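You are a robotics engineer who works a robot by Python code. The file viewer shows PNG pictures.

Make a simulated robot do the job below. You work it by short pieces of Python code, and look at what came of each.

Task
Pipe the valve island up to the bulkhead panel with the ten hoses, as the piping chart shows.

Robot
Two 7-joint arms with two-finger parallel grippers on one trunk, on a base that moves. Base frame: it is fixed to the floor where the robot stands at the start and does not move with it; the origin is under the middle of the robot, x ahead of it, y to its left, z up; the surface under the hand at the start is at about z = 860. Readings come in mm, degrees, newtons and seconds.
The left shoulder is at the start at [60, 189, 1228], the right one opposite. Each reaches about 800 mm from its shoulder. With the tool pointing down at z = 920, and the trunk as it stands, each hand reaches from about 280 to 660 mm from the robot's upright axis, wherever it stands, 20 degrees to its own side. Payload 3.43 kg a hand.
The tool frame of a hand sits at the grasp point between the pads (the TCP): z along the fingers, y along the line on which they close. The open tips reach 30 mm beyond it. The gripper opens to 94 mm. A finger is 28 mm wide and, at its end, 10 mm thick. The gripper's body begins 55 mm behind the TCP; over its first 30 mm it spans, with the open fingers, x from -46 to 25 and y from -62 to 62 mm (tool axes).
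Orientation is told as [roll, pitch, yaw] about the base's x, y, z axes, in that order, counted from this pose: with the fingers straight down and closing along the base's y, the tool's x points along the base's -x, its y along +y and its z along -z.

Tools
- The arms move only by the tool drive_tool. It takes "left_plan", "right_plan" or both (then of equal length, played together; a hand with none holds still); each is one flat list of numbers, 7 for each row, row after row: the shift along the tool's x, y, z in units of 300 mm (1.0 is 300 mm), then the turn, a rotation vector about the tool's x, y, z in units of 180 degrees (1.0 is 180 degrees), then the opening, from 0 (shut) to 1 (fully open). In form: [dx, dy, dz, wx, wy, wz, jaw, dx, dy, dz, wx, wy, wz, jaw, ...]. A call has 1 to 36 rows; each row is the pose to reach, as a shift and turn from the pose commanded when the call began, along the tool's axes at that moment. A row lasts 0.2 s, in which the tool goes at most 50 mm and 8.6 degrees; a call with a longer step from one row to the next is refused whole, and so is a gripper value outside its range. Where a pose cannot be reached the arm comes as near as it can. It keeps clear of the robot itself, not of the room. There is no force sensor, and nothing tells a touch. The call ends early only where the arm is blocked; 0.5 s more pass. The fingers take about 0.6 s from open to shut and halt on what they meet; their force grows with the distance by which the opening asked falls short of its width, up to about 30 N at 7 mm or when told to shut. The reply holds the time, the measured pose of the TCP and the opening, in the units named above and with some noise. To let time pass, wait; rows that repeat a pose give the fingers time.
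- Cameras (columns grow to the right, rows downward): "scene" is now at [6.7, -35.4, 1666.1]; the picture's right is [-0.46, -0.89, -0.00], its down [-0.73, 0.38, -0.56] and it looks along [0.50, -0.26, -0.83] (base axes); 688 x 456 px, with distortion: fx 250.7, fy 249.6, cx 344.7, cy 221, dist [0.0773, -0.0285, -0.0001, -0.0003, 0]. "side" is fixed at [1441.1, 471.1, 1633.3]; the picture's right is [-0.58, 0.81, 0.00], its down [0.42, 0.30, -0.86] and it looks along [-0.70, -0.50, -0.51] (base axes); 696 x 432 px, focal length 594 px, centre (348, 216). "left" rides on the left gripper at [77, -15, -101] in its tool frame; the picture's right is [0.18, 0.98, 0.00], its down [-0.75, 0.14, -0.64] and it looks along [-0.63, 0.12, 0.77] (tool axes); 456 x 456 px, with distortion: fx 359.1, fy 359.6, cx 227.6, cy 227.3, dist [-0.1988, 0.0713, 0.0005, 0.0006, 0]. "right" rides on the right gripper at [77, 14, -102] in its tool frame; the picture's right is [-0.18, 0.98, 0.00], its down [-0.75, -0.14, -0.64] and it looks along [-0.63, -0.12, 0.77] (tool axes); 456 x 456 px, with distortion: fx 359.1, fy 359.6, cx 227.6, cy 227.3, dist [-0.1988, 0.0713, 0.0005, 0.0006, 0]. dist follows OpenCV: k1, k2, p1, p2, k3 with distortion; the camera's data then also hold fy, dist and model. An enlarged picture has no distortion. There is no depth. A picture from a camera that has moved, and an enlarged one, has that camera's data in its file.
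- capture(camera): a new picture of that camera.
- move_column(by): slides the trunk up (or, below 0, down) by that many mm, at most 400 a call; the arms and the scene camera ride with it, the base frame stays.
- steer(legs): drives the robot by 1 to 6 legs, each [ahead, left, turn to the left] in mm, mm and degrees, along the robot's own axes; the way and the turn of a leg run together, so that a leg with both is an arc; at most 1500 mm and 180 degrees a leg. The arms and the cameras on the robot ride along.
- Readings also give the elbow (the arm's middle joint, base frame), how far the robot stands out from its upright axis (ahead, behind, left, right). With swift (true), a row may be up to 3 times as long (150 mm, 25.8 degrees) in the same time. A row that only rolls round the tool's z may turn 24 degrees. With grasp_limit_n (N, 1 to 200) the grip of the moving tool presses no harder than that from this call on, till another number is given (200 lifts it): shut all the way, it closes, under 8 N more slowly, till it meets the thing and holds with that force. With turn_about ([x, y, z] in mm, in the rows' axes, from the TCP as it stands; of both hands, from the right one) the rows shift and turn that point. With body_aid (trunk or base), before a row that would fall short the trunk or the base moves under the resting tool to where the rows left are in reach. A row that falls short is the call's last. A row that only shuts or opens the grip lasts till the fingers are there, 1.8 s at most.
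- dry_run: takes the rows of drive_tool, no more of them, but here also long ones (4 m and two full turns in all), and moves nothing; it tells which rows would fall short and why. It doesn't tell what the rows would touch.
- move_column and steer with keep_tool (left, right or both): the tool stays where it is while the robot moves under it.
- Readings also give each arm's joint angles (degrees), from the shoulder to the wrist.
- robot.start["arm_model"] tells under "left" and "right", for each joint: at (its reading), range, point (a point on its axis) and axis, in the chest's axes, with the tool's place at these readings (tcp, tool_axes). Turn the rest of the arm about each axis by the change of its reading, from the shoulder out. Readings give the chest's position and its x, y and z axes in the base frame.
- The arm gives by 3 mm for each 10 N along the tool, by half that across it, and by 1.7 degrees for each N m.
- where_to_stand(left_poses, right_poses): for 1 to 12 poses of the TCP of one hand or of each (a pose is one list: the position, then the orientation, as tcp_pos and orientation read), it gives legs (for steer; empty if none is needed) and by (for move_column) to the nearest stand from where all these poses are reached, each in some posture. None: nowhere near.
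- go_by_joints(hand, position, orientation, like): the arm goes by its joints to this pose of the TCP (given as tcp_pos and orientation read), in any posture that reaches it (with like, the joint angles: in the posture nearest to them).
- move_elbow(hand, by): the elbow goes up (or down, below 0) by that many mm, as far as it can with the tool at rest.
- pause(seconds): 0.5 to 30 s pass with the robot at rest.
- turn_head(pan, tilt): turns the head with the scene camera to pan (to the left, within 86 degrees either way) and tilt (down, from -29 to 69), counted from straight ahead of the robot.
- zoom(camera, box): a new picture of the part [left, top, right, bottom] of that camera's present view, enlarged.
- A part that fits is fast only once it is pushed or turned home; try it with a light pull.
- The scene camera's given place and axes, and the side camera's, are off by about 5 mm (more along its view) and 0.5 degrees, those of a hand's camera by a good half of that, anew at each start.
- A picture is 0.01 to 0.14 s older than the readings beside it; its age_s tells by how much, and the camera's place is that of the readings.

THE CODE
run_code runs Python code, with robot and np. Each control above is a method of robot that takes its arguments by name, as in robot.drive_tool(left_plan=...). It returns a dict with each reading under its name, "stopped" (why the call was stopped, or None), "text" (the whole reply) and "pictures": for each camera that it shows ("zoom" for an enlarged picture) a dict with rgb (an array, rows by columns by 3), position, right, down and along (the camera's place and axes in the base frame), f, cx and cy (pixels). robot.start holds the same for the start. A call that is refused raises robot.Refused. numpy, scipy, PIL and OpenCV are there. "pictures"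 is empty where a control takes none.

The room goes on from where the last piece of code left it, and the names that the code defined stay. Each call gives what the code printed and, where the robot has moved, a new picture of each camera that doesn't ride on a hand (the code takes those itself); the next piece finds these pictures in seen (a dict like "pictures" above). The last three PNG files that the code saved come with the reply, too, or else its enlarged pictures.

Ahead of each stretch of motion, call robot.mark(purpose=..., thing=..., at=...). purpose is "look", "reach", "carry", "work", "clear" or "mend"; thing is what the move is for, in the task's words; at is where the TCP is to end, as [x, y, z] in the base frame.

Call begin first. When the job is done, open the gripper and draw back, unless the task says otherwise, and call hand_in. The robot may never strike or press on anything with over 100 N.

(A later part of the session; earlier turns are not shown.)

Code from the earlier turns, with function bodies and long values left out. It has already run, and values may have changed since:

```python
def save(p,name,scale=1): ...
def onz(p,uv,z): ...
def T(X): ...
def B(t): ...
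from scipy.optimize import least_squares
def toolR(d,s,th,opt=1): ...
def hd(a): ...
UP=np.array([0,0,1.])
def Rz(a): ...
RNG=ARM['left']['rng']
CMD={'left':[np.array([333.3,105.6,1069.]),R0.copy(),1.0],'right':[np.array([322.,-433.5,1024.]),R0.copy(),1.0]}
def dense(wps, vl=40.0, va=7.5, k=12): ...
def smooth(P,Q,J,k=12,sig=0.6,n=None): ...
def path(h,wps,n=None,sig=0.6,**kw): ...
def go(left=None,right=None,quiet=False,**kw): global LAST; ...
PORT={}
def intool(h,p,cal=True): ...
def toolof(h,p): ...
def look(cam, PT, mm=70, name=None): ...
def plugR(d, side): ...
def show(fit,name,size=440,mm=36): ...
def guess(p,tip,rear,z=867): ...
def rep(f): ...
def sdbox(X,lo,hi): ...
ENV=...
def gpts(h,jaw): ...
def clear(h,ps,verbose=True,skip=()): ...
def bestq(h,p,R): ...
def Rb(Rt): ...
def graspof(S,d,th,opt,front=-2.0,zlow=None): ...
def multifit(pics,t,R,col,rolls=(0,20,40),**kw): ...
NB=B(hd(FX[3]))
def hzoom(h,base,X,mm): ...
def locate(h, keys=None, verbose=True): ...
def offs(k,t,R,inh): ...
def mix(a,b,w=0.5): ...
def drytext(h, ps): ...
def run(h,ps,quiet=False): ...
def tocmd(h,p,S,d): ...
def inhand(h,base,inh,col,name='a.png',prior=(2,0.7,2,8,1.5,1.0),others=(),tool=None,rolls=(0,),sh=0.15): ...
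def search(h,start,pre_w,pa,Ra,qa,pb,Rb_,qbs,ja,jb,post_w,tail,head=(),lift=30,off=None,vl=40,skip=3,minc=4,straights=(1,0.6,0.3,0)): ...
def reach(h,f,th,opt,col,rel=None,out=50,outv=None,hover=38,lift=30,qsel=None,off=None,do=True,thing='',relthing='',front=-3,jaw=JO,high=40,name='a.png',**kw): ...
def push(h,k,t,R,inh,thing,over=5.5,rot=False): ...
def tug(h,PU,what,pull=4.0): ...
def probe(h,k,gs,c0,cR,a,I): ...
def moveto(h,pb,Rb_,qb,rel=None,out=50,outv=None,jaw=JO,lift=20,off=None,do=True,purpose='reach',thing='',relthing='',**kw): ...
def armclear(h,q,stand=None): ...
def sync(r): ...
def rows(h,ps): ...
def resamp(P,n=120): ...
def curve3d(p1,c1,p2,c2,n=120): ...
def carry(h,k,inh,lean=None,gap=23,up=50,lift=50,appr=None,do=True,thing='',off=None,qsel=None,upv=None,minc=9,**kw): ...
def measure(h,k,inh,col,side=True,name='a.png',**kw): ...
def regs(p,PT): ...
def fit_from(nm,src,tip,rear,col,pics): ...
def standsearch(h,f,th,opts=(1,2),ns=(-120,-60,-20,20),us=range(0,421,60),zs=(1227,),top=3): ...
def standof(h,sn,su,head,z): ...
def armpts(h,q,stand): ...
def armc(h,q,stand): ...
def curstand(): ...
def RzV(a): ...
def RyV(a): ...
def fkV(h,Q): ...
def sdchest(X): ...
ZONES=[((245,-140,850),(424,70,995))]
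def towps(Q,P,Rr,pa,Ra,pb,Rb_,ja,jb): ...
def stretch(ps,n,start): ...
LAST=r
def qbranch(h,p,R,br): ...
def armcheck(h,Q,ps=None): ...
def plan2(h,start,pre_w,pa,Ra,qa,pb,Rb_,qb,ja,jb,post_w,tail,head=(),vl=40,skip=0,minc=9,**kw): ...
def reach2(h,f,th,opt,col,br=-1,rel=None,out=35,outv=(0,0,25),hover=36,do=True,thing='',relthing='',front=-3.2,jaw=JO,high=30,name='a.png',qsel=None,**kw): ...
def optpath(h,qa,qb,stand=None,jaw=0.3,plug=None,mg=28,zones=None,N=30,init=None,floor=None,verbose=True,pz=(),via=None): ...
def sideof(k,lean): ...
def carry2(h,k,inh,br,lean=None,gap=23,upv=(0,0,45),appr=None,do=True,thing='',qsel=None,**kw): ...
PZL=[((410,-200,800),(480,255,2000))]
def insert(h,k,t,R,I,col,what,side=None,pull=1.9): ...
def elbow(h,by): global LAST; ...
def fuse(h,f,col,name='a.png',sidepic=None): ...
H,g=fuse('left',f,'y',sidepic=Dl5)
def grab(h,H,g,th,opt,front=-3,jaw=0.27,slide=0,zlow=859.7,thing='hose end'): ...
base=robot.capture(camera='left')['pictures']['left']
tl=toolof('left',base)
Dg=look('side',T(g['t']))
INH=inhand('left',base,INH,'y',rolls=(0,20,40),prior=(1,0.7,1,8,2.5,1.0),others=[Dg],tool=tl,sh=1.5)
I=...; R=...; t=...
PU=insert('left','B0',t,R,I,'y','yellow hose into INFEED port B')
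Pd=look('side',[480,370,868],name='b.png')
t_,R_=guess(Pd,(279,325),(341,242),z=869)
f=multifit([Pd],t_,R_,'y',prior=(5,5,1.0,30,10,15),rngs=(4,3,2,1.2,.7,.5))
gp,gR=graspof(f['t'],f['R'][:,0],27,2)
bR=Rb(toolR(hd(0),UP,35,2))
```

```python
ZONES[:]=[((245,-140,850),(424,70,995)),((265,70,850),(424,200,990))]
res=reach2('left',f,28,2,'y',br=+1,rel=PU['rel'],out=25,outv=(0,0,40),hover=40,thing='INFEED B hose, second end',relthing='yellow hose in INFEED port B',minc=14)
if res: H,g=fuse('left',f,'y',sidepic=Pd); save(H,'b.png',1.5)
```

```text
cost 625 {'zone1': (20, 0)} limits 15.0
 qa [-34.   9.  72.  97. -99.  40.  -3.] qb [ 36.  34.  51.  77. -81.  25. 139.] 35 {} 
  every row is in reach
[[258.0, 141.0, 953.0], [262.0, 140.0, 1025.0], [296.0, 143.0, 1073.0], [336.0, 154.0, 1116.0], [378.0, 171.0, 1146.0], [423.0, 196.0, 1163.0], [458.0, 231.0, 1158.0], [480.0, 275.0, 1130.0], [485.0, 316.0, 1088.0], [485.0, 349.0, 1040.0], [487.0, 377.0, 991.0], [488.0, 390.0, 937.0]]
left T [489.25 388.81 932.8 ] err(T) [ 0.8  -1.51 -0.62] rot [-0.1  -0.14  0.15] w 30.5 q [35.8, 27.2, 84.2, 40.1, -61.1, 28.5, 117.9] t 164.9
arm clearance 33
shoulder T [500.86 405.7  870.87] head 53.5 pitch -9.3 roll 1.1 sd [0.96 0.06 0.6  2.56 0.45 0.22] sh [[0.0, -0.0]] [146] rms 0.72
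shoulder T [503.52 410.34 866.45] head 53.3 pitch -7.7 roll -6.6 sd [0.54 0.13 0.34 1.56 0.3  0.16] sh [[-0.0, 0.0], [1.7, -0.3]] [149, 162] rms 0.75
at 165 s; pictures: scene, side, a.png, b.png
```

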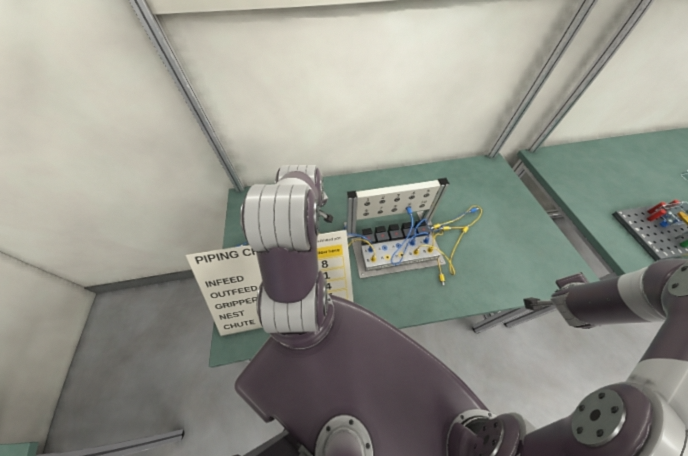

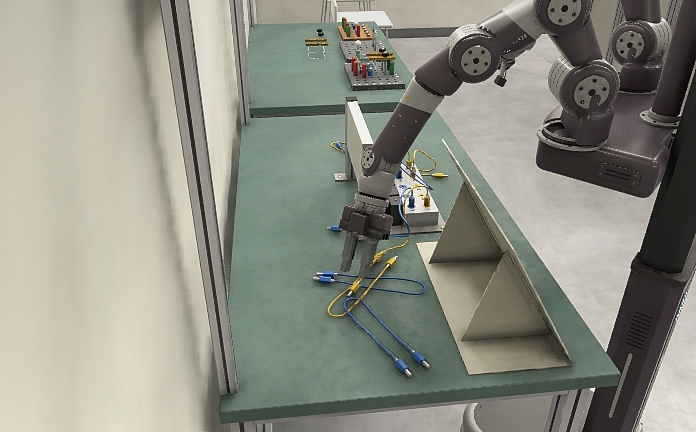

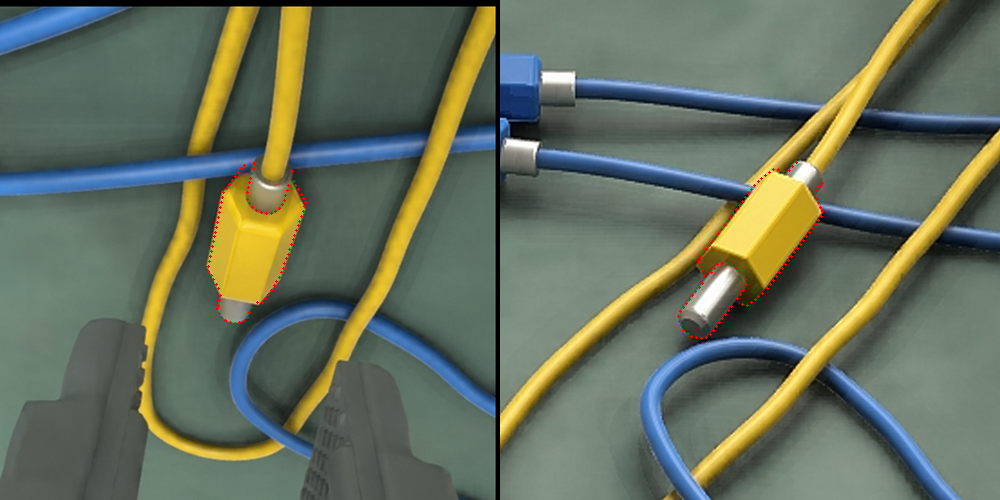

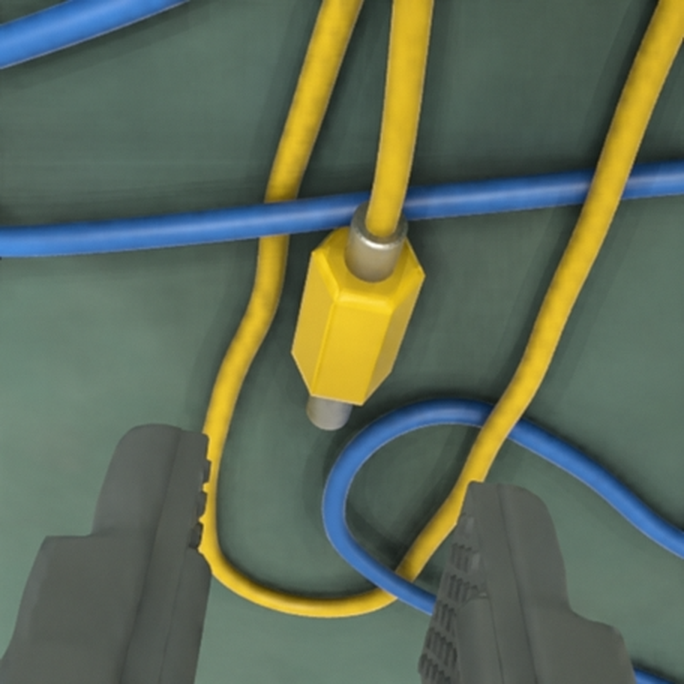

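```python
def inplug(H,g,pts,z,k=1.5):
    d=g['R'][:,0].copy(); d[2]=0; d/=np.linalg.norm(d); l=np.cross(UP,d)
    for uv in pts:
        X=onz(H,np.array(uv)/k,z)-g['t']; print('(%.0f,%.0f)'%(X@d,X@l),end=' ')
    print()
inplug(H,g,[(285,180),(270,260),(262,310),(232,380),(217,440),(215,540)],862)
inplug(H,g,[(490,412),(420,412),(365,440),(335,490)],862)
inplug(H,g,[(200,230),(300,213),(420,200),(520,192)],865)
inplug(H,g,[(580,250),(535,370),(490,440)],864)
```

```text
(-26,-12) (-12,-13) (-3,-13) (14,-16) (30,-17) (61,-15) 
(10,25) (13,15) (23,8) (38,5) 
(-18,-22) (-24,-10) (-30,5) (-35,16) 
(-27,27) (-4,29) (14,27)
at 165 s; pictures: none, as the robot has not moved
```

```python
def grabv(h,H,g,th,opt,steps,front=-3,jaw=0.21,zlow=859.9,thing='hose end'):
    S,d=tocmd(h,H,g['t'],g['R'][:,0]); gp,gR=graspof(S,d,th,opt,front=front,zlow=zlow); dh=np.array([d[0],d[1],0]); dh/=np.linalg.norm(dh); l=np.cross(UP,dh)
    w=[(gp+dh*a+l*b+UP*z,gR,jaw,s) for a,b,z,s in steps]+[(gp,gR,jaw,0.5)]
    ps=path(h,w,vl=25,sig=0.3)+[(gp,gR,0.0)]
    tx=drytext(h,ps); print(len(ps),tx)
    if not tx.startswith('every'): return None
    robot.mark(purpose='reach',thing=thing,at=gp.tolist()); run(h,ps)
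    S2=S.copy(); S2[2]=866.2
    return (gR.T@(S2-gp),gR.T@plugR(d,g['R'][:,1]))
INH=grabv('left',H,g,30,2,[(33,5.3,18,1),(33,5.3,0.3,0.4),(31,0,0.3,0.25)],front=-3,zlow=860.2,thing='INFEED B hose, second end')
base=robot.capture(camera='left')['pictures']['left']; tl=toolof('left',base); Dg=look('side',T(g['t']))
INH=inhand('left',base,INH,'y',rolls=(0,20,40),prior=(2,0.7,1.5,8,5,1.0),others=[Dg],tool=tl,sh=1.5); save(base,'b.png',1.5); print(armc('left',LAST['left_joint angles'],curstand()))
```

```text
9 every row is in reach
left T [484.52 386.65 895.7 ] err(T) [-0.3  -0.22  2.67] rot [ 0.33 -0.57  0.06] w 13.6 q [34.5, 36.6, 85.9, 31.6, -69.5, 29.0, 127.0] t 167.1
in hand [-8.08 -0.46 38.43] theta 32.7 yaw 0.2 tip [-19.87  -0.4   45.99] sd [0.98 0.13 0.55 1.71 0.48 0.27] [33, 124] rms 0.76 [[-0.1, 0.7]]
14
at 168 s; pictures: scene, side, a.png, b.png
```

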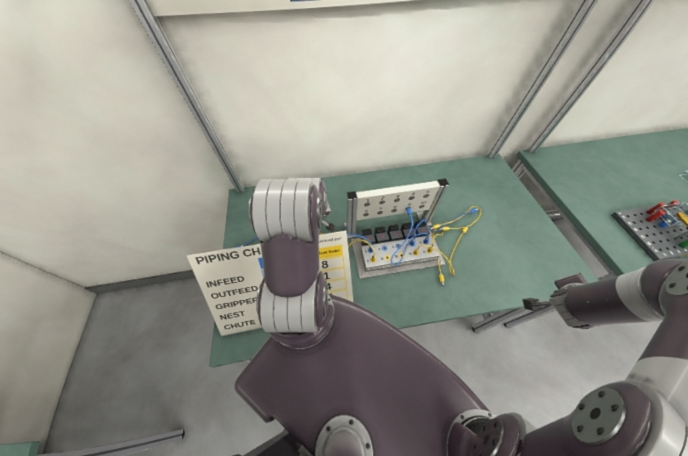

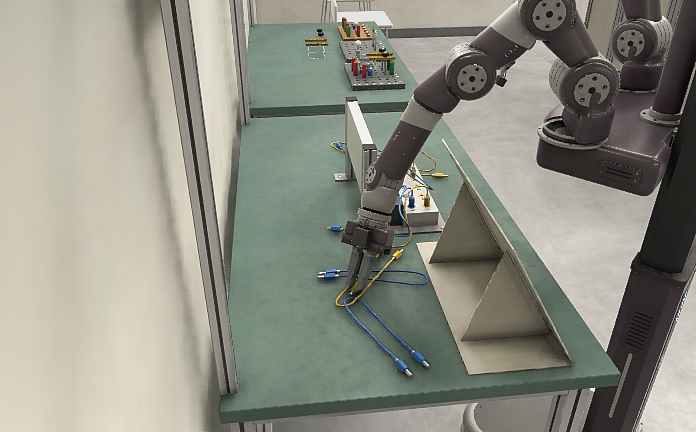

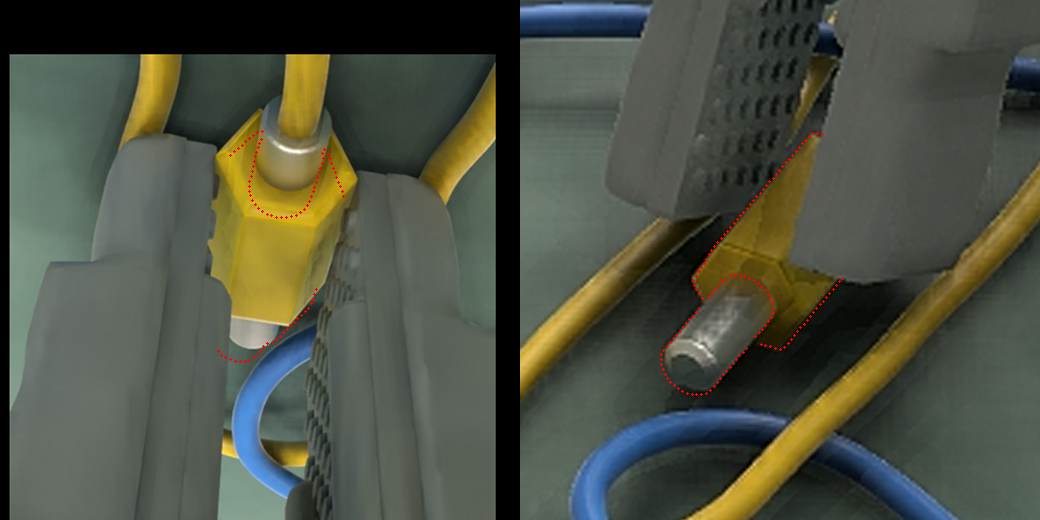

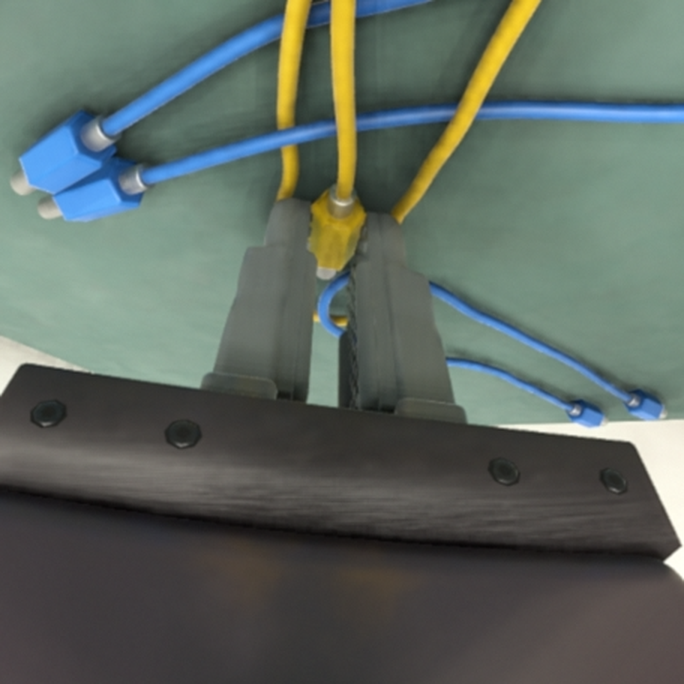

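```python
I0=(INH[0]+np.array([2.2,0.4,3.0]),INH[1])
I1=inhand('left',base,I0,'y',rolls=(-15,0,15,30),prior=(2,0.7,2,8,4,1.0),others=[Dg],tool=tl,sh=2.0)
def contact(I,opt):
    s=1 if opt==2 else -1; d=I[1][:,0]; up=-(np.array([0,0,1.])-d*d[2]); up/=np.linalg.norm(up)
    lo=np.array([13.7*s,0,30])-I[0]; fr=np.array([-13.7*s,0,30])-I[0]; th=np.arcsin(d[2])
    print('axis above low corner %.1f, low corner at %.1f, contact to %.1f, front corner %.1f'%(-lo@up,lo@d,lo@d-(lo@up)/np.tan(th),fr@d))
contact(I1,2)
```

```text
in hand [-6.11  0.46 39.29] theta 31.0 yaw 1.5 tip [-18.11   0.84  46.5 ] sd [0.79 0.09 0.46 1.37 0.31 0.22] [82, 121] rms 0.74 [[1.3, 1.8]]
axis above low corner 2.2, low corner at -21.8, contact to -18.0, front corner 1.7
at 168 s; pictures: a.png
```

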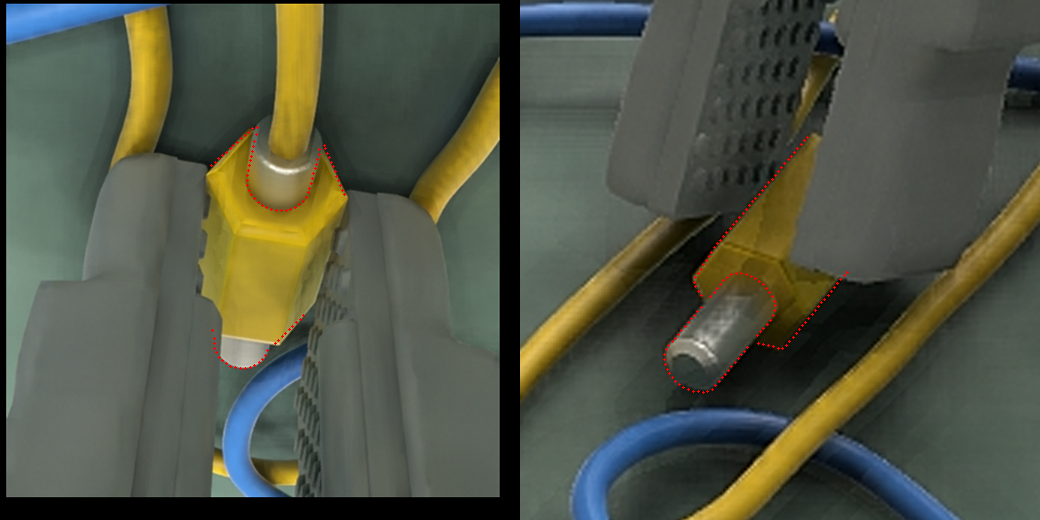

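```python
h='left'; p0,R0c,_=CMD[h]
robot.mark(purpose='mend',thing='INFEED B hose, second end: spread the strands and grip anew',at=p0.tolist())
go(left=[(p0+UP*0.8,R0c,0.25),(p0+UP*0.8,R0c,0.52),(p0+UP*10,R0c,0.52),(p0+UP*16,R0c,0.36)])
t_,R_=toolof(h,base); f=dict(t=t_+R_@I1[0],R=R_@I1[1])
H,g=fuse('left',f,'y'); save(H,'b.png',1.5)
```

```text
left T [485.71 386.91 908.3 ] err(T) [ 0.9   0.04 -0.73] rot [ 0.11 -0.19  0.06] w 33.9 q [34.5, 32.9, 86.4, 34.4, -67.9, 29.1, 125.4] t 174.0
shoulder T [500.99 409.71 866.31] head 54.9 pitch -0.1 roll 5.6 sd [0.53 0.14 0.31 1.31 0.28 0.2 ] sh [[-0.0, -0.0], [1.5, -0.1]] [151, 150] rms 0.68
at 174 s; pictures: scene, side, a.png, b.png
```

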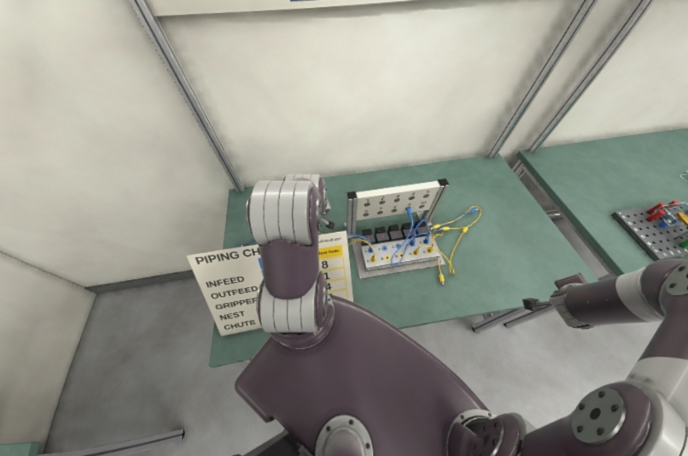

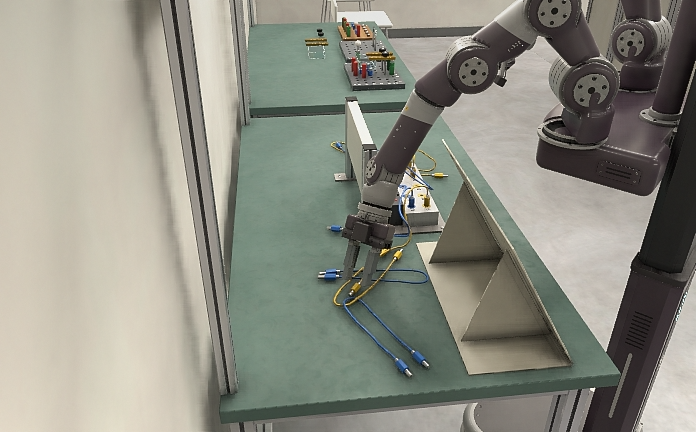

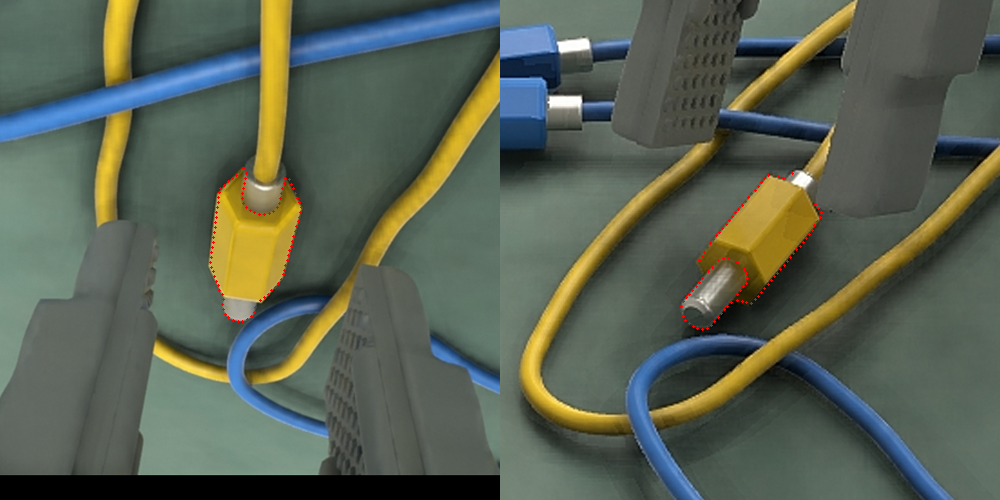

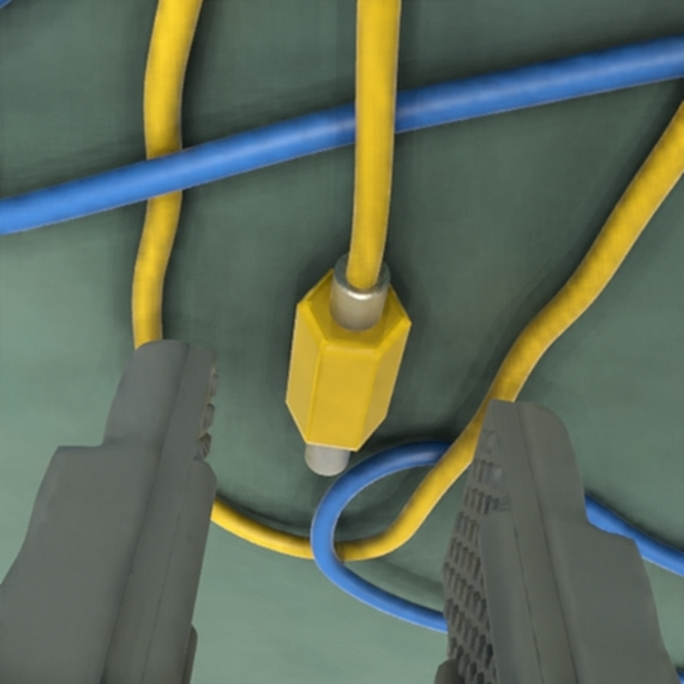

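```python
INH=grabv('left',H,g,33,2,[(0,0,9,0.6)],front=-3.3,jaw=0.22,zlow=859.9,thing='INFEED B hose, second end')
base=robot.capture(camera='left')['pictures']['left']; tl=toolof('left',base); Dg=look('side',T(g['t']))
INH=inhand('left',base,INH,'y',rolls=(0,20,40),prior=(2,0.7,1.5,8,3,1.0),others=[Dg],tool=tl,sh=1.5); contact(INH,2); print(armc('left',LAST['left_joint angles'],curstand()))
PZL=[((410,-200,800),(480,250,2000))]
pl=carry2('left',8,INH,+1,gap=24,pz=PZL,appr=[(-45,25,50),(-25,5,8)],do=False,minc=12)
```

```text
4 every row is in reach
left T [484.32 384.52 892.8 ] err(T) [0.54 0.95 0.28] rot [ 0.16 -0.11  0.23] w 13.5 q [32.4, 38.4, 86.6, 28.7, -70.3, 32.5, 130.8] t 175.6
in hand [-10.9   -0.15  38.6 ] theta 32.6 yaw 0.5 tip [-22.69  -0.02  46.14] sd [0.8  0.11 0.43 1.45 0.35 0.24] [71, 127] rms 0.63 [[0.6, -0.6]]
axis above low corner 6.0, low corner at -25.4, contact to -16.0, front corner -2.3
8
to [(27, [-15, 43, 24, 95, -89, 28, 144]), (51, [-15, 34, 42, 82, 98, -28, -44])]
  cost 766 {'pz0': (13, 18), 'arm': (18, 0)} limits 7.0
 qa [ 32.  27.  88.  37. -67.  33. 127.] qb [-20.  27.  31. 104. -85.  29. 145.] 33 {} 
  every row is in reach
[[484.0, 384.0, 902.0], [523.0, 368.0, 978.0], [591.0, 345.0, 1049.0], [608.0, 283.0, 1116.0], [554.0, 209.0, 1148.0], [471.0, 159.0, 1157.0], [376.0, 139.0, 1155.0], [279.0, 150.0, 1143.0], [269.0, 112.0, 1104.0], [329.0, 60.0, 1057.0], [360.0, 41.0, 1019.0]]
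at 176 s; pictures: scene, side, a.png
```

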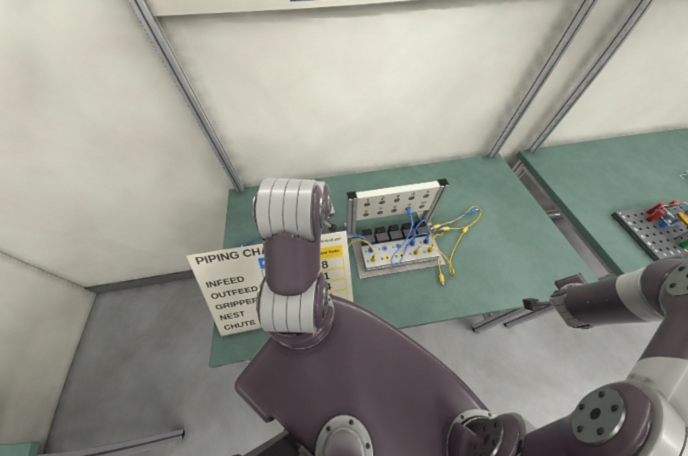

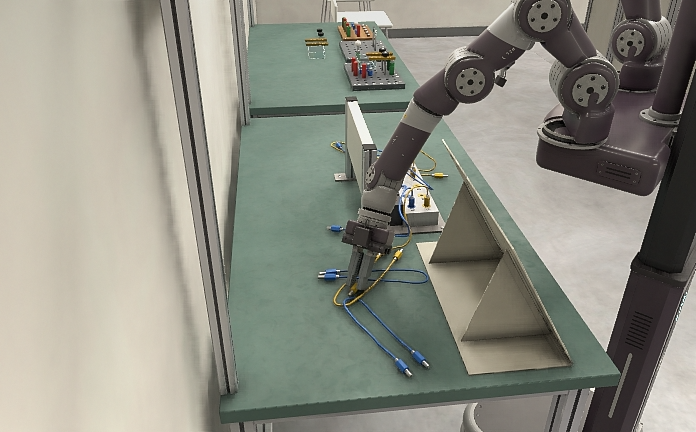

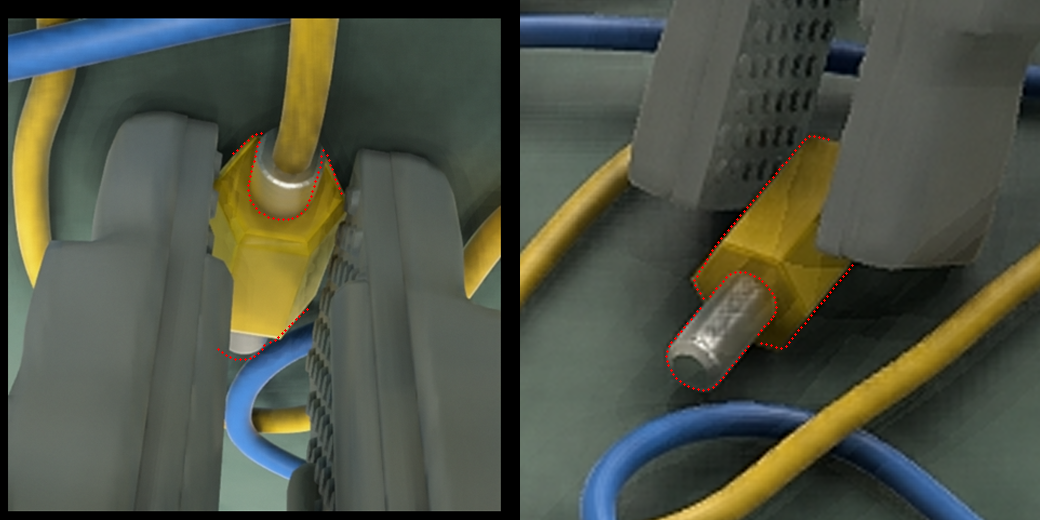

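```python
def optpath(h,qa,qb,stand=None,jaw=0.3,plug=None,mg=28,zones=None,N=30,floor=None,verbose=True,pz=(),via=None,tether=None):
    stand=stand or curstand(); Rs=Rz(stand[3]); cs=np.array(stand[:3]); qa=np.array(qa,float); qb=np.array(qb,float)
    G=gpts(h,jaw); G=G[(G[:,4]>0)|(G[:,2]==30)]
    if plug is not None: G=np.vstack([G,np.r_[plug[0]+14*plug[1][:,0],3,0],np.r_[plug[0]-32*plug[1][:,0],3,0]])
    t=np.linspace(0,1,N+1); Bs=np.stack([np.sin(np.pi*k*t) for k in (1,2,3)],1); Q0=qa+(qb-qa)*t[:,None]; zones=ZONES if zones is None else zones
    def geo(Q):
        p,R,J=fkV(h,Q); Xc=np.einsum('nij,kj->nki',R,G[:,:3])+p[:,None]; X3=Xc@Rs.T+cs; X=X3.reshape(-1,3); n=len(Q); D={}
        for k,fn in ENV.items(): D[k]=(fn(X).reshape(n,-1)-G[:,3]).min(1)
        for i,z in enumerate(zones): D['zone%d'%i]=(sdbox(X,*z).reshape(n,-1)-G[:,3]).min(1)+mg-5
        for i,z in enumerate(pz): D['pz%d'%i]=sdbox(X3[:,-1],*z)+mg-5
        if tether: D['tether']=tether[1]-np.linalg.norm(X3[:,-1]-np.array(tether[0]),axis=1)+mg
        if floor: D['floor']=(X[:,2].reshape(n,-1)-G[:,3]).min(1)-floor+mg
        D['chest']=(sdchest(Xc.reshape(-1,3)).reshape(n,-1)-G[:,3]).min(1)
        F=J[:,1,None]+(J[:,2]-J[:,1])[:,None]*np.linspace(0,1,7)[None,:,None]; FT=(F@Rs.T+cs).reshape(-1,3)
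        D['arm']=np.minimum(ENV['chart'](FT),ENV['panel'](FT)).reshape(n,-1).min(1)-52-8
        return p,R,D
    _,_,De=geo(Q0[[0,-1]])
    lim={k:np.minimum(mg,np.minimum(v[0]-1+t*160,v[1]-1+(1-t)*160)) for k,v in De.items()}
    m0=np.minimum(Q0[[0,-1]]-RNG[:,0],RNG[:,1]-Q0[[0,-1]]); ml=np.minimum(16,np.minimum(m0[0]+t[:,None]*40,m0[1]+(1-t[:,None])*40))
    def rs(x,wo=1.0,wv_=1.0):
        Q=Q0+Bs@x.reshape(3,7); p,R,D=geo(Q); dR=np.linalg.norm((R[1:]-R[:-1]).reshape(N,9),axis=1)*40.5
        r=[(np.diff(Q,axis=0)*[1,.6,.6,.6,.5,.7,.4]).ravel()*0.5,np.diff(p,axis=0).ravel()*0.17,dR*0.7]
        r+=[np.maximum(0,lim[k]-D[k])*wo for k in D]
        r.append(np.maximum(0,ml-np.minimum(Q-RNG[:,0],RNG[:,1]-Q)).ravel()*1.5)
        for tv,pv,wv in (via or ()): r.append((p[int(round(tv*N))]@Rs.T+cs-np.array(pv))*np.array(wv)*wv_)
        return np.concatenate(r)
    if via: inits=[least_squares(rs,np.zeros(21),args=(0.,15.),max_nfev=25,x_scale=10.).x]
    else: inits=[np.zeros(21),np.r_[0,-25,-10,0,0,0,0,np.zeros(14)]]
    bestS=min([least_squares(rs,x0,max_nfev=60,x_scale=10.) for x0 in inits],key=lambda s:s.cost)
    Q=Q0+Bs@bestS.x.reshape(3,7); p,R,D=geo(Q)
    if verbose: print('  cost %.0f'%bestS.cost,{k:(round(float(v.min())),int(v.argmin())) for k,v in D.items() if v.min()<mg-3},'limits',np.minimum(Q-RNG[:,0],RNG[:,1]-Q).min().round())
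    return Q,(p@Rs.T+cs),Rs@R
GAPV=[(0.55,(375,230,1140),(0.1,0.1,0.05))]
pl=carry2('left',8,INH,+1,gap=24,pz=PZL,via=GAPV,tether=(PORT['B0']+[0,0,50],370),appr=[(-25,25,45),(-15,5,8)],do=False,minc=12); print(pl[2][::5].round())
```

```text
to [(27, [-15, 43, 24, 95, -89, 28, 144]), (51, [-15, 34, 42, 82, 98, -28, -44])]
  cost 183 {'arm': (18, 0)} limits 7.0
 qa [ 32.  27.  88.  37. -67.  33. 127.] qb [-17.  31.  27. 104. -88.  28. 144.] 21 {} 
  every row is in reach
[[484.0, 384.0, 902.0], [474.0, 369.0, 992.0], [440.0, 326.0, 1070.0], [392.0, 256.0, 1115.0], [351.0, 170.0, 1105.0], [346.0, 81.0, 1066.0], [362.0, 42.0, 1021.0]]
[[ 32.  27.  88.  37. -67.  33. 127.]
 [ 30.  13.  73.  67. -62.  32. 118.]
 [ 20.   4.  59.  89. -56.  33. 113.]
 [  6.   2.  48. 101. -53.  35. 115.]
 [ -5.   8.  40. 107. -59.  34. 123.]
 [-12.  19.  34. 107. -72.  30. 133.]
 [-17.  31.  27. 104. -88.  28. 144.]]
at 176 s; pictures: scene, side
```

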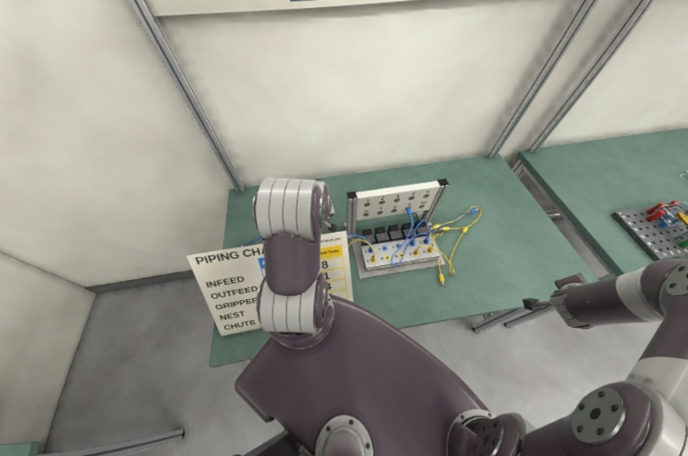

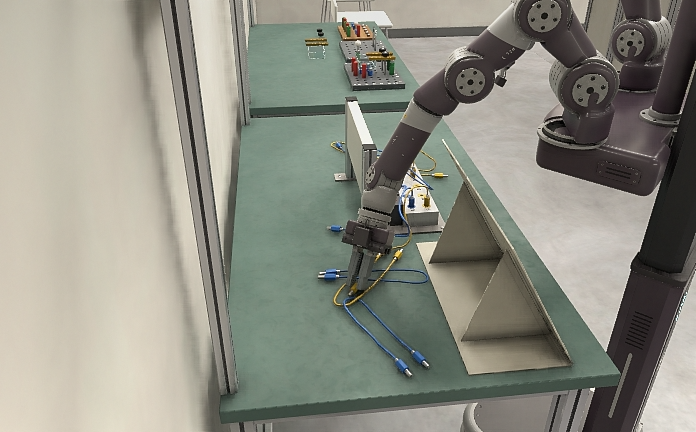

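```python
ps=pl[0]; robot.mark(purpose='carry',thing='INFEED B hose to bulkhead port 8',at=ps[-1][0].tolist()); run('left',ps)
save(robot.capture(camera='left')['pictures']['left'],'b.png',1.3); look('side',[350,150,950],300,name='c.png')
t,R,I=measure('left',8,INH,'y',side=False,prior=(0.8,.7,0.8,8,1.5,1))
```

```text
left T [ 371.25   39.88 1014.2 ] err(T) [-0.04  1.09 -1.31] rot [-0.    0.19  0.02] w 13.5 q [-14.8, 15.8, 80.9, 47.7, -59.6, 32.6, 110.1] t 180.9
ports [(6, 1.0), (7, 0.9), (8, 0.5), (10, 1.0)] corr T [-0.17 -0.31  0.07] [ 0.04  0.   -0.07] res [-0.1, 0.0, 0.1, 0.0, -0.1, -0.1, -0.0, -0.0]
in hand [-10.72   0.12  38.99] theta 33.8 yaw 0.5 tip [-22.36   0.24  46.78] sd [0.65 0.11 0.33 2.47 0.33 0.27] [67] rms 0.79 []
tip - port (T) [-9.96  0.76 -2.07] gap of shoulder 24.05 tilt [-0.02 -0.03 -1.36]
at 181 s; pictures: scene, side, b.png, c.png, a.png
```

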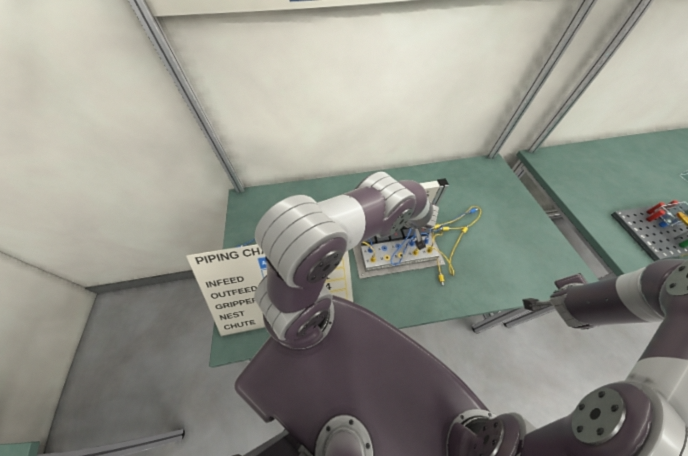

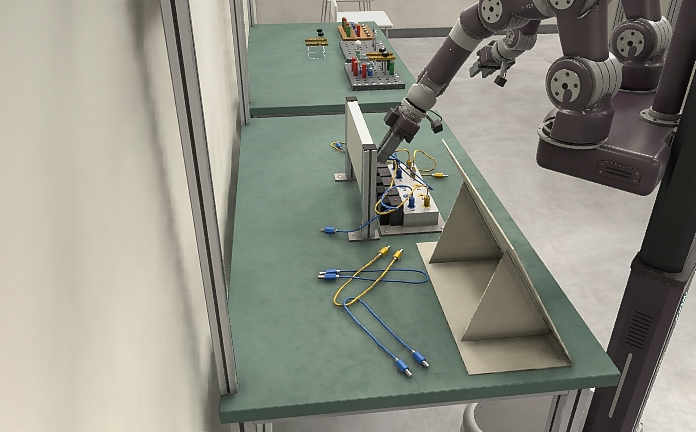

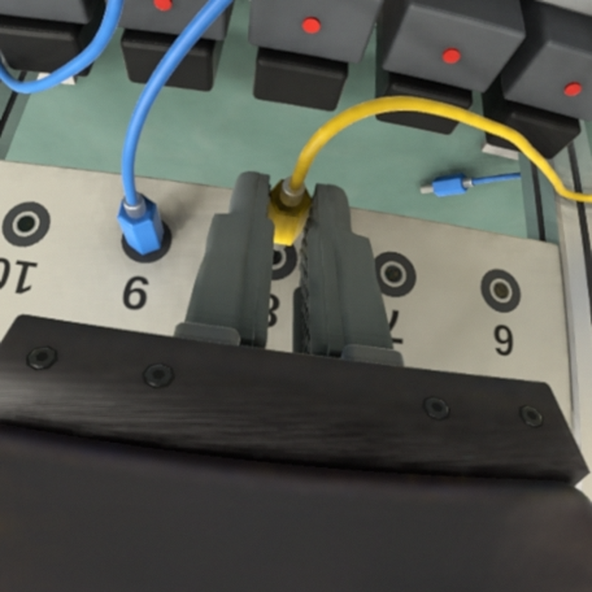

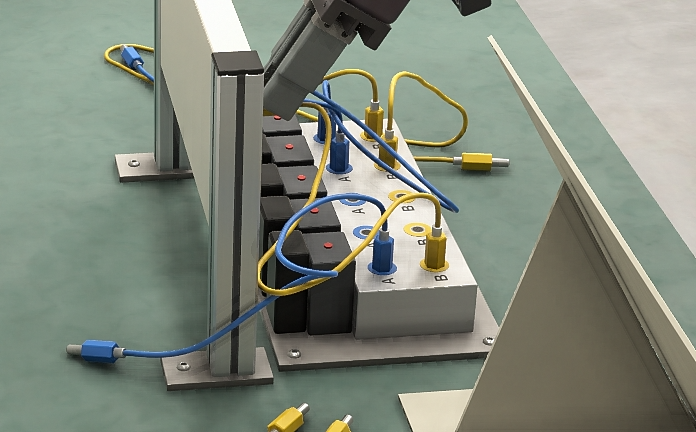

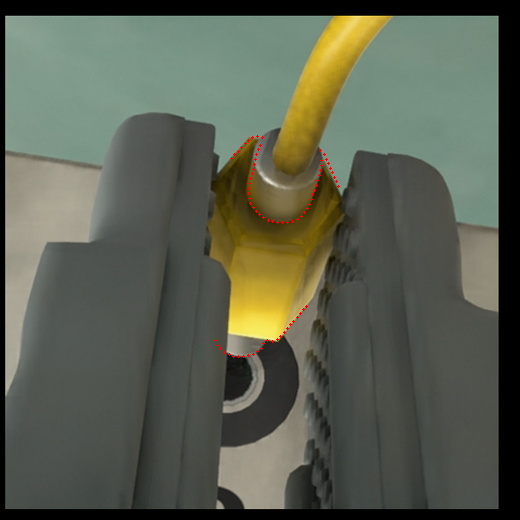

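```python
PU=insert('left',8,t,R,mix(INH,I,0.7),'y','INFEED B hose into bulkhead port 8')
```

```text
ports [(6, 1.0), (7, 1.0), (8, 0.4), (10, 1.0)] corr T [-0.48  0.14 -0.44] [ 0.03  0.01 -0.22] res [-0.2, 0.0, 0.2, -0.0, 0.2, 0.1, -0.1, -0.0]
in hand [-11.08   0.3   39.59] theta 33.7 yaw 0.5 tip [-22.72   0.43  47.37] sd [1.02 0.13 0.48 2.13 0.36 0.29] [63] rms 0.69 []
tip - port (T) [-2.5   0.08 -0.21] gap of shoulder 16.60 tilt [-0.    0.   -0.06]
in-hand fit differs by 0.9 mm 0.3 deg
at 182 s; pictures: scene, side, a.png
```

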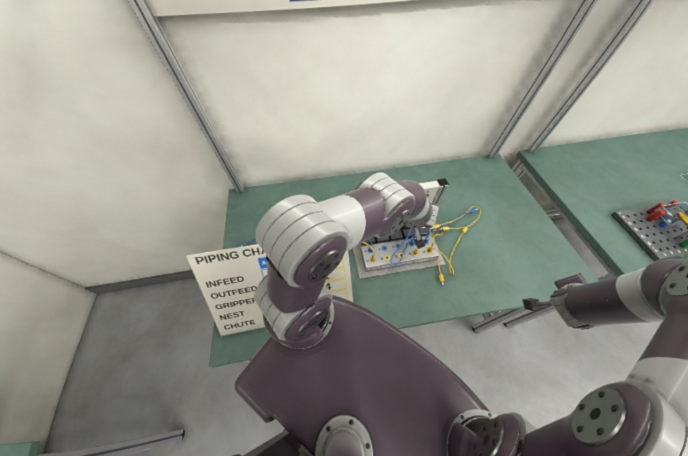

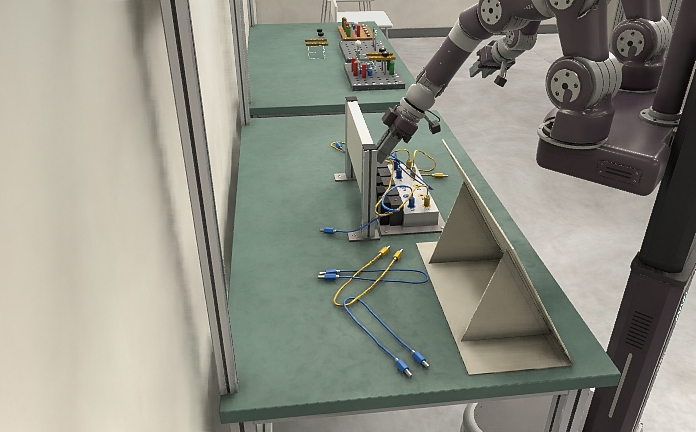

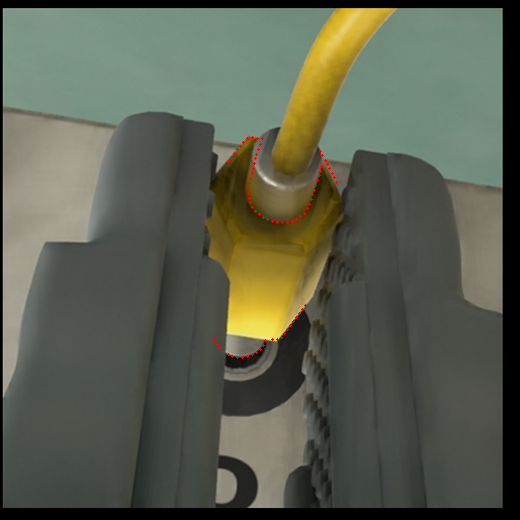

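```python
I=mix(PU['I'],PU['I2'])
t,R,I3=measure('left',8,I,'y',side=False)
contact(I3,2)
offs(8,t,R,I)
sc=robot.capture(camera='scene')['pictures']['scene']; 
p=look('scene',[330,100,950],700,'b.png')
p=look('side',[450,400,870],700,'c.png')
```

```text
ports [(6, 1.0), (7, 1.0), (8, 0.4), (10, 1.0)] corr T [-0.44  0.12 -0.44] [ 0.03  0.01 -0.22] res [-0.2, 0.0, 0.2, -0.0, 0.4, 0.2, -0.1, -0.0]
in hand [-11.11   0.31  39.67] theta 33.7 yaw 0.6 tip [-22.76   0.45  47.44] sd [1.   0.14 0.47 2.06 0.35 0.29] [64] rms 0.65 []
tip - port (T) [-2.43  0.1  -0.25] gap of shoulder 16.53 tilt [-0.    0.01 -0.05]
axis above low corner 5.7, low corner at -26.0, contact to -17.4, front corner -3.2
tip - port (T) [-2.83 -0.05  0.04] gap of shoulder 16.93 tilt [-0.   -0.02  0.09]
at 182 s; pictures: a.png, b.png, c.png
```

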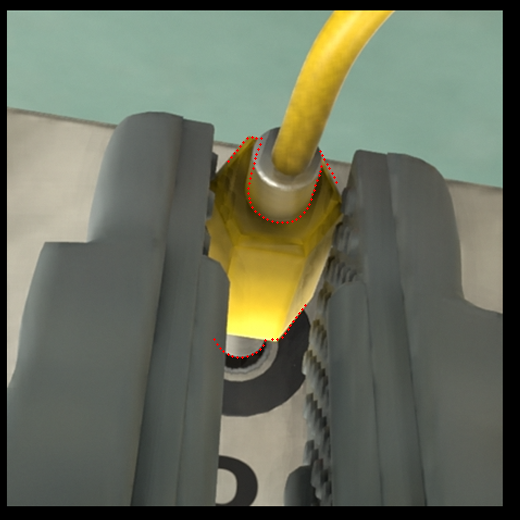

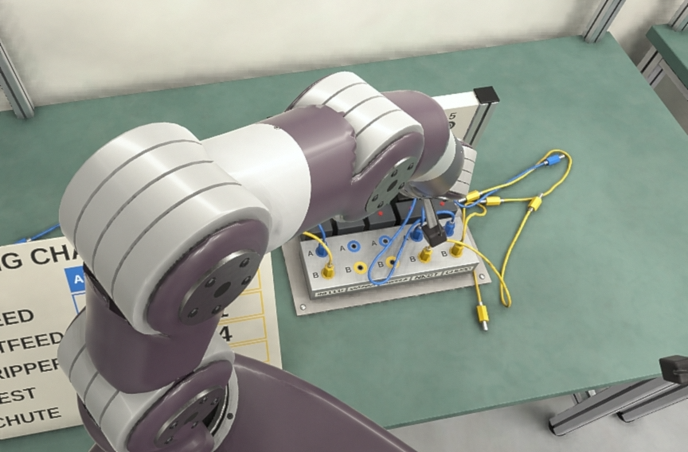

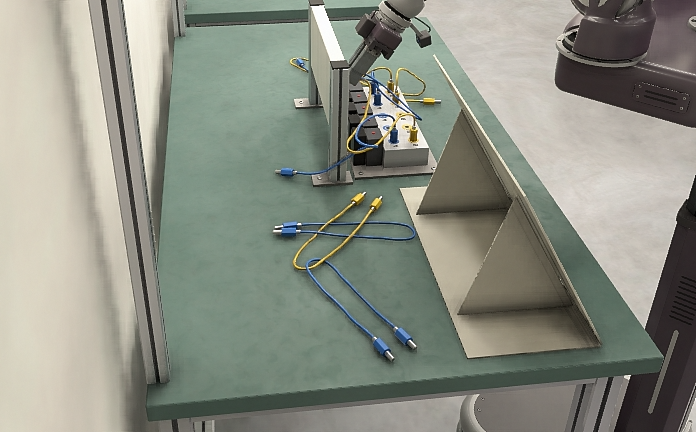

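```python
I=mix(I,I3,0.6)
PU=insert('left',8,t,R,I,'y','INFEED B hose into bulkhead port 8')
print({k:v for k,v in PU.items() if k in('gap','gap0','mv','fail')})
p=look('side',[400,40,980],120,'b.png')
```

```text
halfway lag 2.6
home lag 5.6 w 13.5
ports [(6, 1.0), (7, 1.0)] corr T [0.31 0.44 0.12] [ 0.09 -0.   -0.05] res [-0.0, 0.1, 0.0, -0.1]
in hand [-11.52   0.09  39.17] theta 32.1 yaw 0.2 tip [-23.38   0.14  46.62] sd [1.05 0.17 0.49 2.22 0.41 0.34] [59] rms 0.74 []
tip - port (T) [14.96 -0.1   0.8 ] gap of shoulder -0.87 tilt [-0.01 -0.35  0.91]
GAP -0.87 (with the earlier in-hand pose -0.64)
pull: moved out -0.04 lag 1.9
{'gap': np.float64(-0.8665600692281326), 'gap0': np.float64(-0.6423174312229731), 'mv': np.float64(-0.041202087269770836)}
at 185 s; pictures: scene, side, a.png, b.png
```

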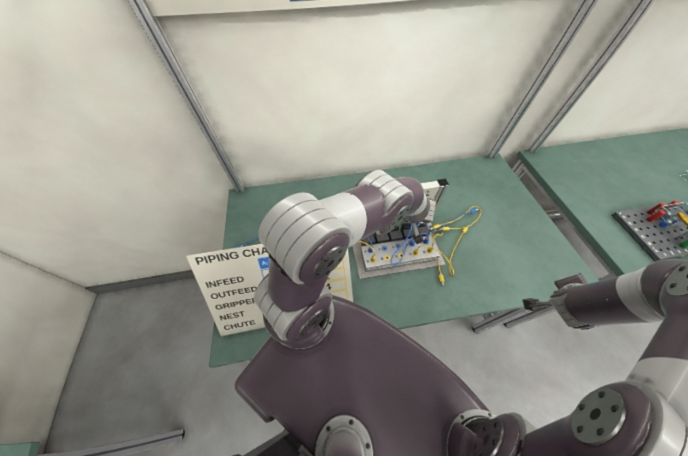

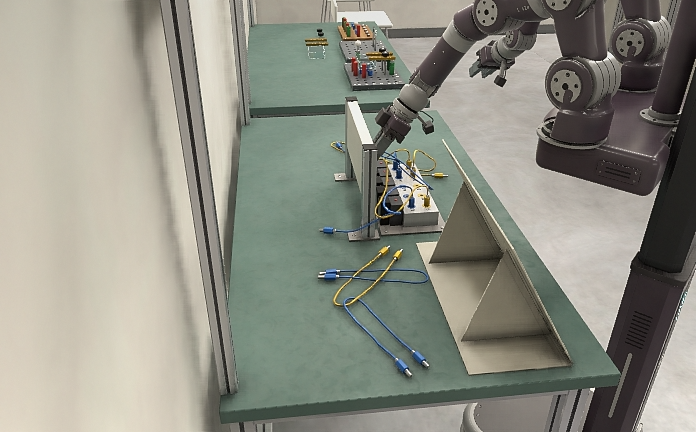

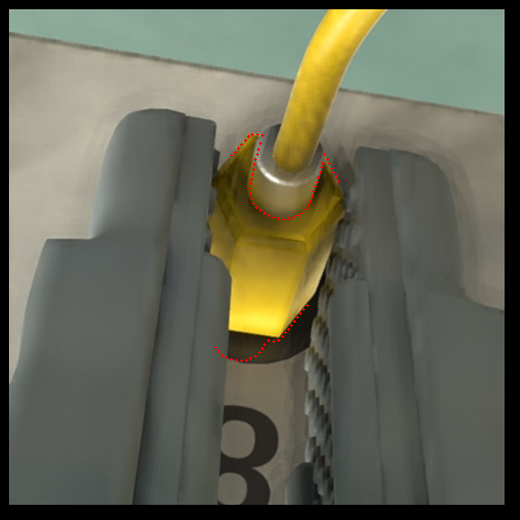

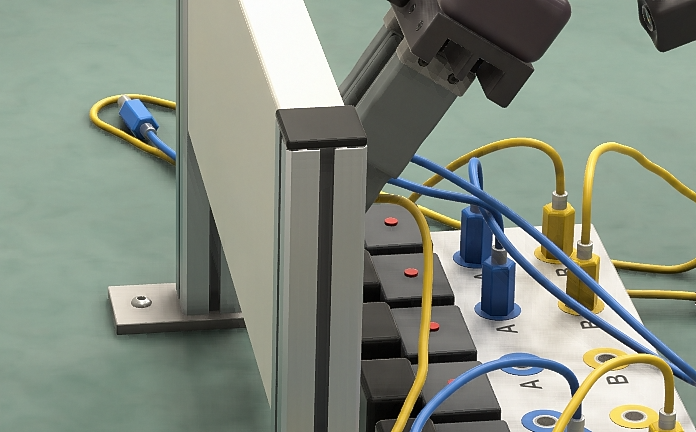

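```python
b=robot.capture(camera='left')['pictures']['left']; save(b,'a.png',2)
p9=look('left',PORT[9]+[-12,0,0],60,'b.png')
print(T(CMD['left'][0]),T(PU['c0']))
```

```text
[ 392.18   38.06 1016.73] [ 394.08   38.06 1016.73]
at 185 s; pictures: a.png, b.png
```

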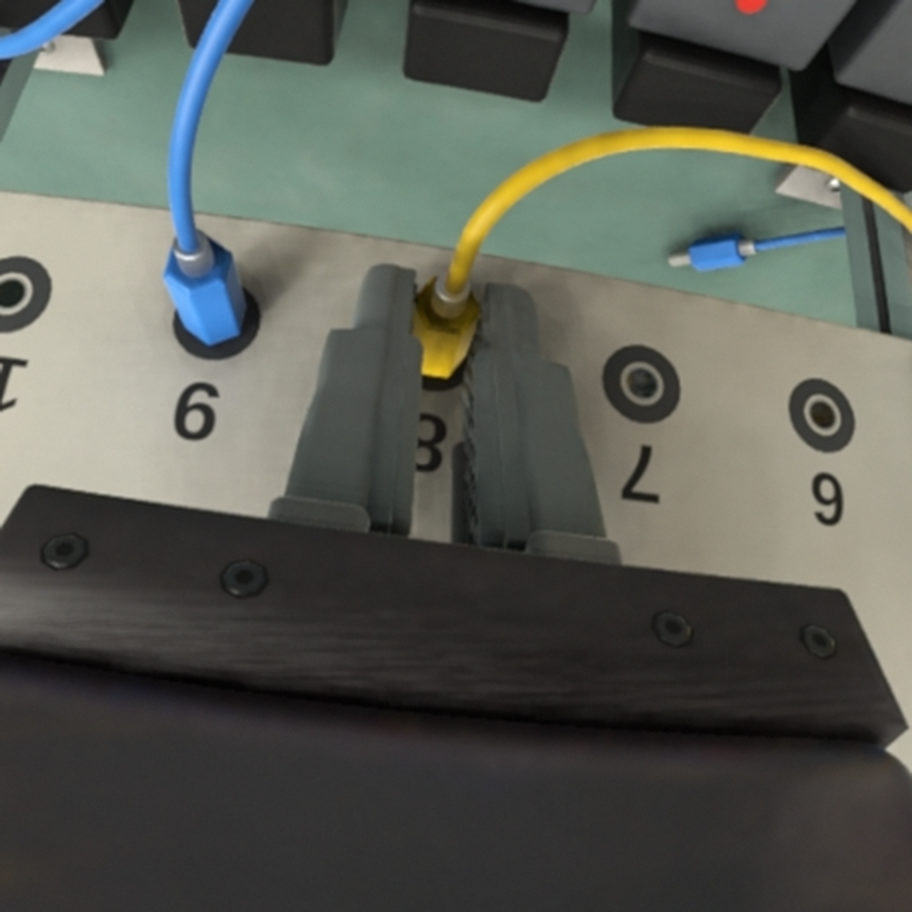

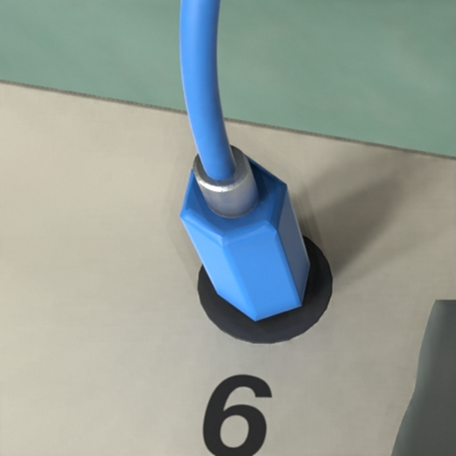

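```python
h='left'
t,R,base=locate(h)
pz=hzoom(h,base,B(PORT[9]+[-12,0,0]),60); q=intool(h,pz)
S=R.T@(B(PORT[9]+[-1,0,0])-t); d=R.T@NB
f=multifit([q],S,plugR(d,[0,1,0]),'b',prior=(3,.2,.2,30,1,1),rngs=(2,1.2,.7,.5))
Sx=T(t+R@f['t'])-PORT[9]; print(Sx, f['sd'], f['n'], 'roll', np.degrees(np.arcsin(f['R'][:,2]@np.array([0,1,0]))), T(R@f['R'][:,1]),T(R@f['R'][:,2]))
show(f,'a.png',600,30)
c0,cR=PU['rel']
off=B(PORT[9]-PORT[8])-NB*2.5
w=[(c0,cR,0.27),(c0-cR[:,2]*26,cR,0.27),(c0+off-cR[:,2]*26,cR,0.27),(c0+off,cR,0.27,0.6)]
ps=[(c0,cR,0.),(c0,cR,0.27)]+smooth(*dense([(c0,cR,0.27)]+w[1:],vl=25),sig=0.4)
print(len(ps),drytext(h,ps)); clear(h,ps)
print(np.array([T(p[0]) for p in ps]).round(1))
```

```text
ports [(6, 1.0), (7, 1.0)] corr T [ 0.29  0.05 -0.79] [ 0.02  0.   -0.03] res [-0.0, 0.0, 0.0, -0.0]
[-0.07  0.09  0.04] [0.38 0.16 0.09 1.45 0.26 0.39] [140] roll -29.61951810914859 [-0.02  0.87  0.5 ] [-0.02 -0.5   0.87]
9 every row is in reach
clearance<25: {('panel', 'tip'): (2.2, 1), ('panel', 'body'): (18.5, 1)}
[[ 394.1   38.1 1016.7]
 [ 394.1   38.1 1016.7]
 [ 389.6   38.  1023.4]
 [ 380.6   31.8 1036.5]
 [ 378.4   11.  1038.4]
 [ 378.2   -7.6 1037.3]
 [ 383.4  -13.9 1029.1]
 [ 390.   -13.9 1019.2]
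 [ 391.6  -13.9 1016.7]]
at 185 s; pictures: scene, side, a.png
```

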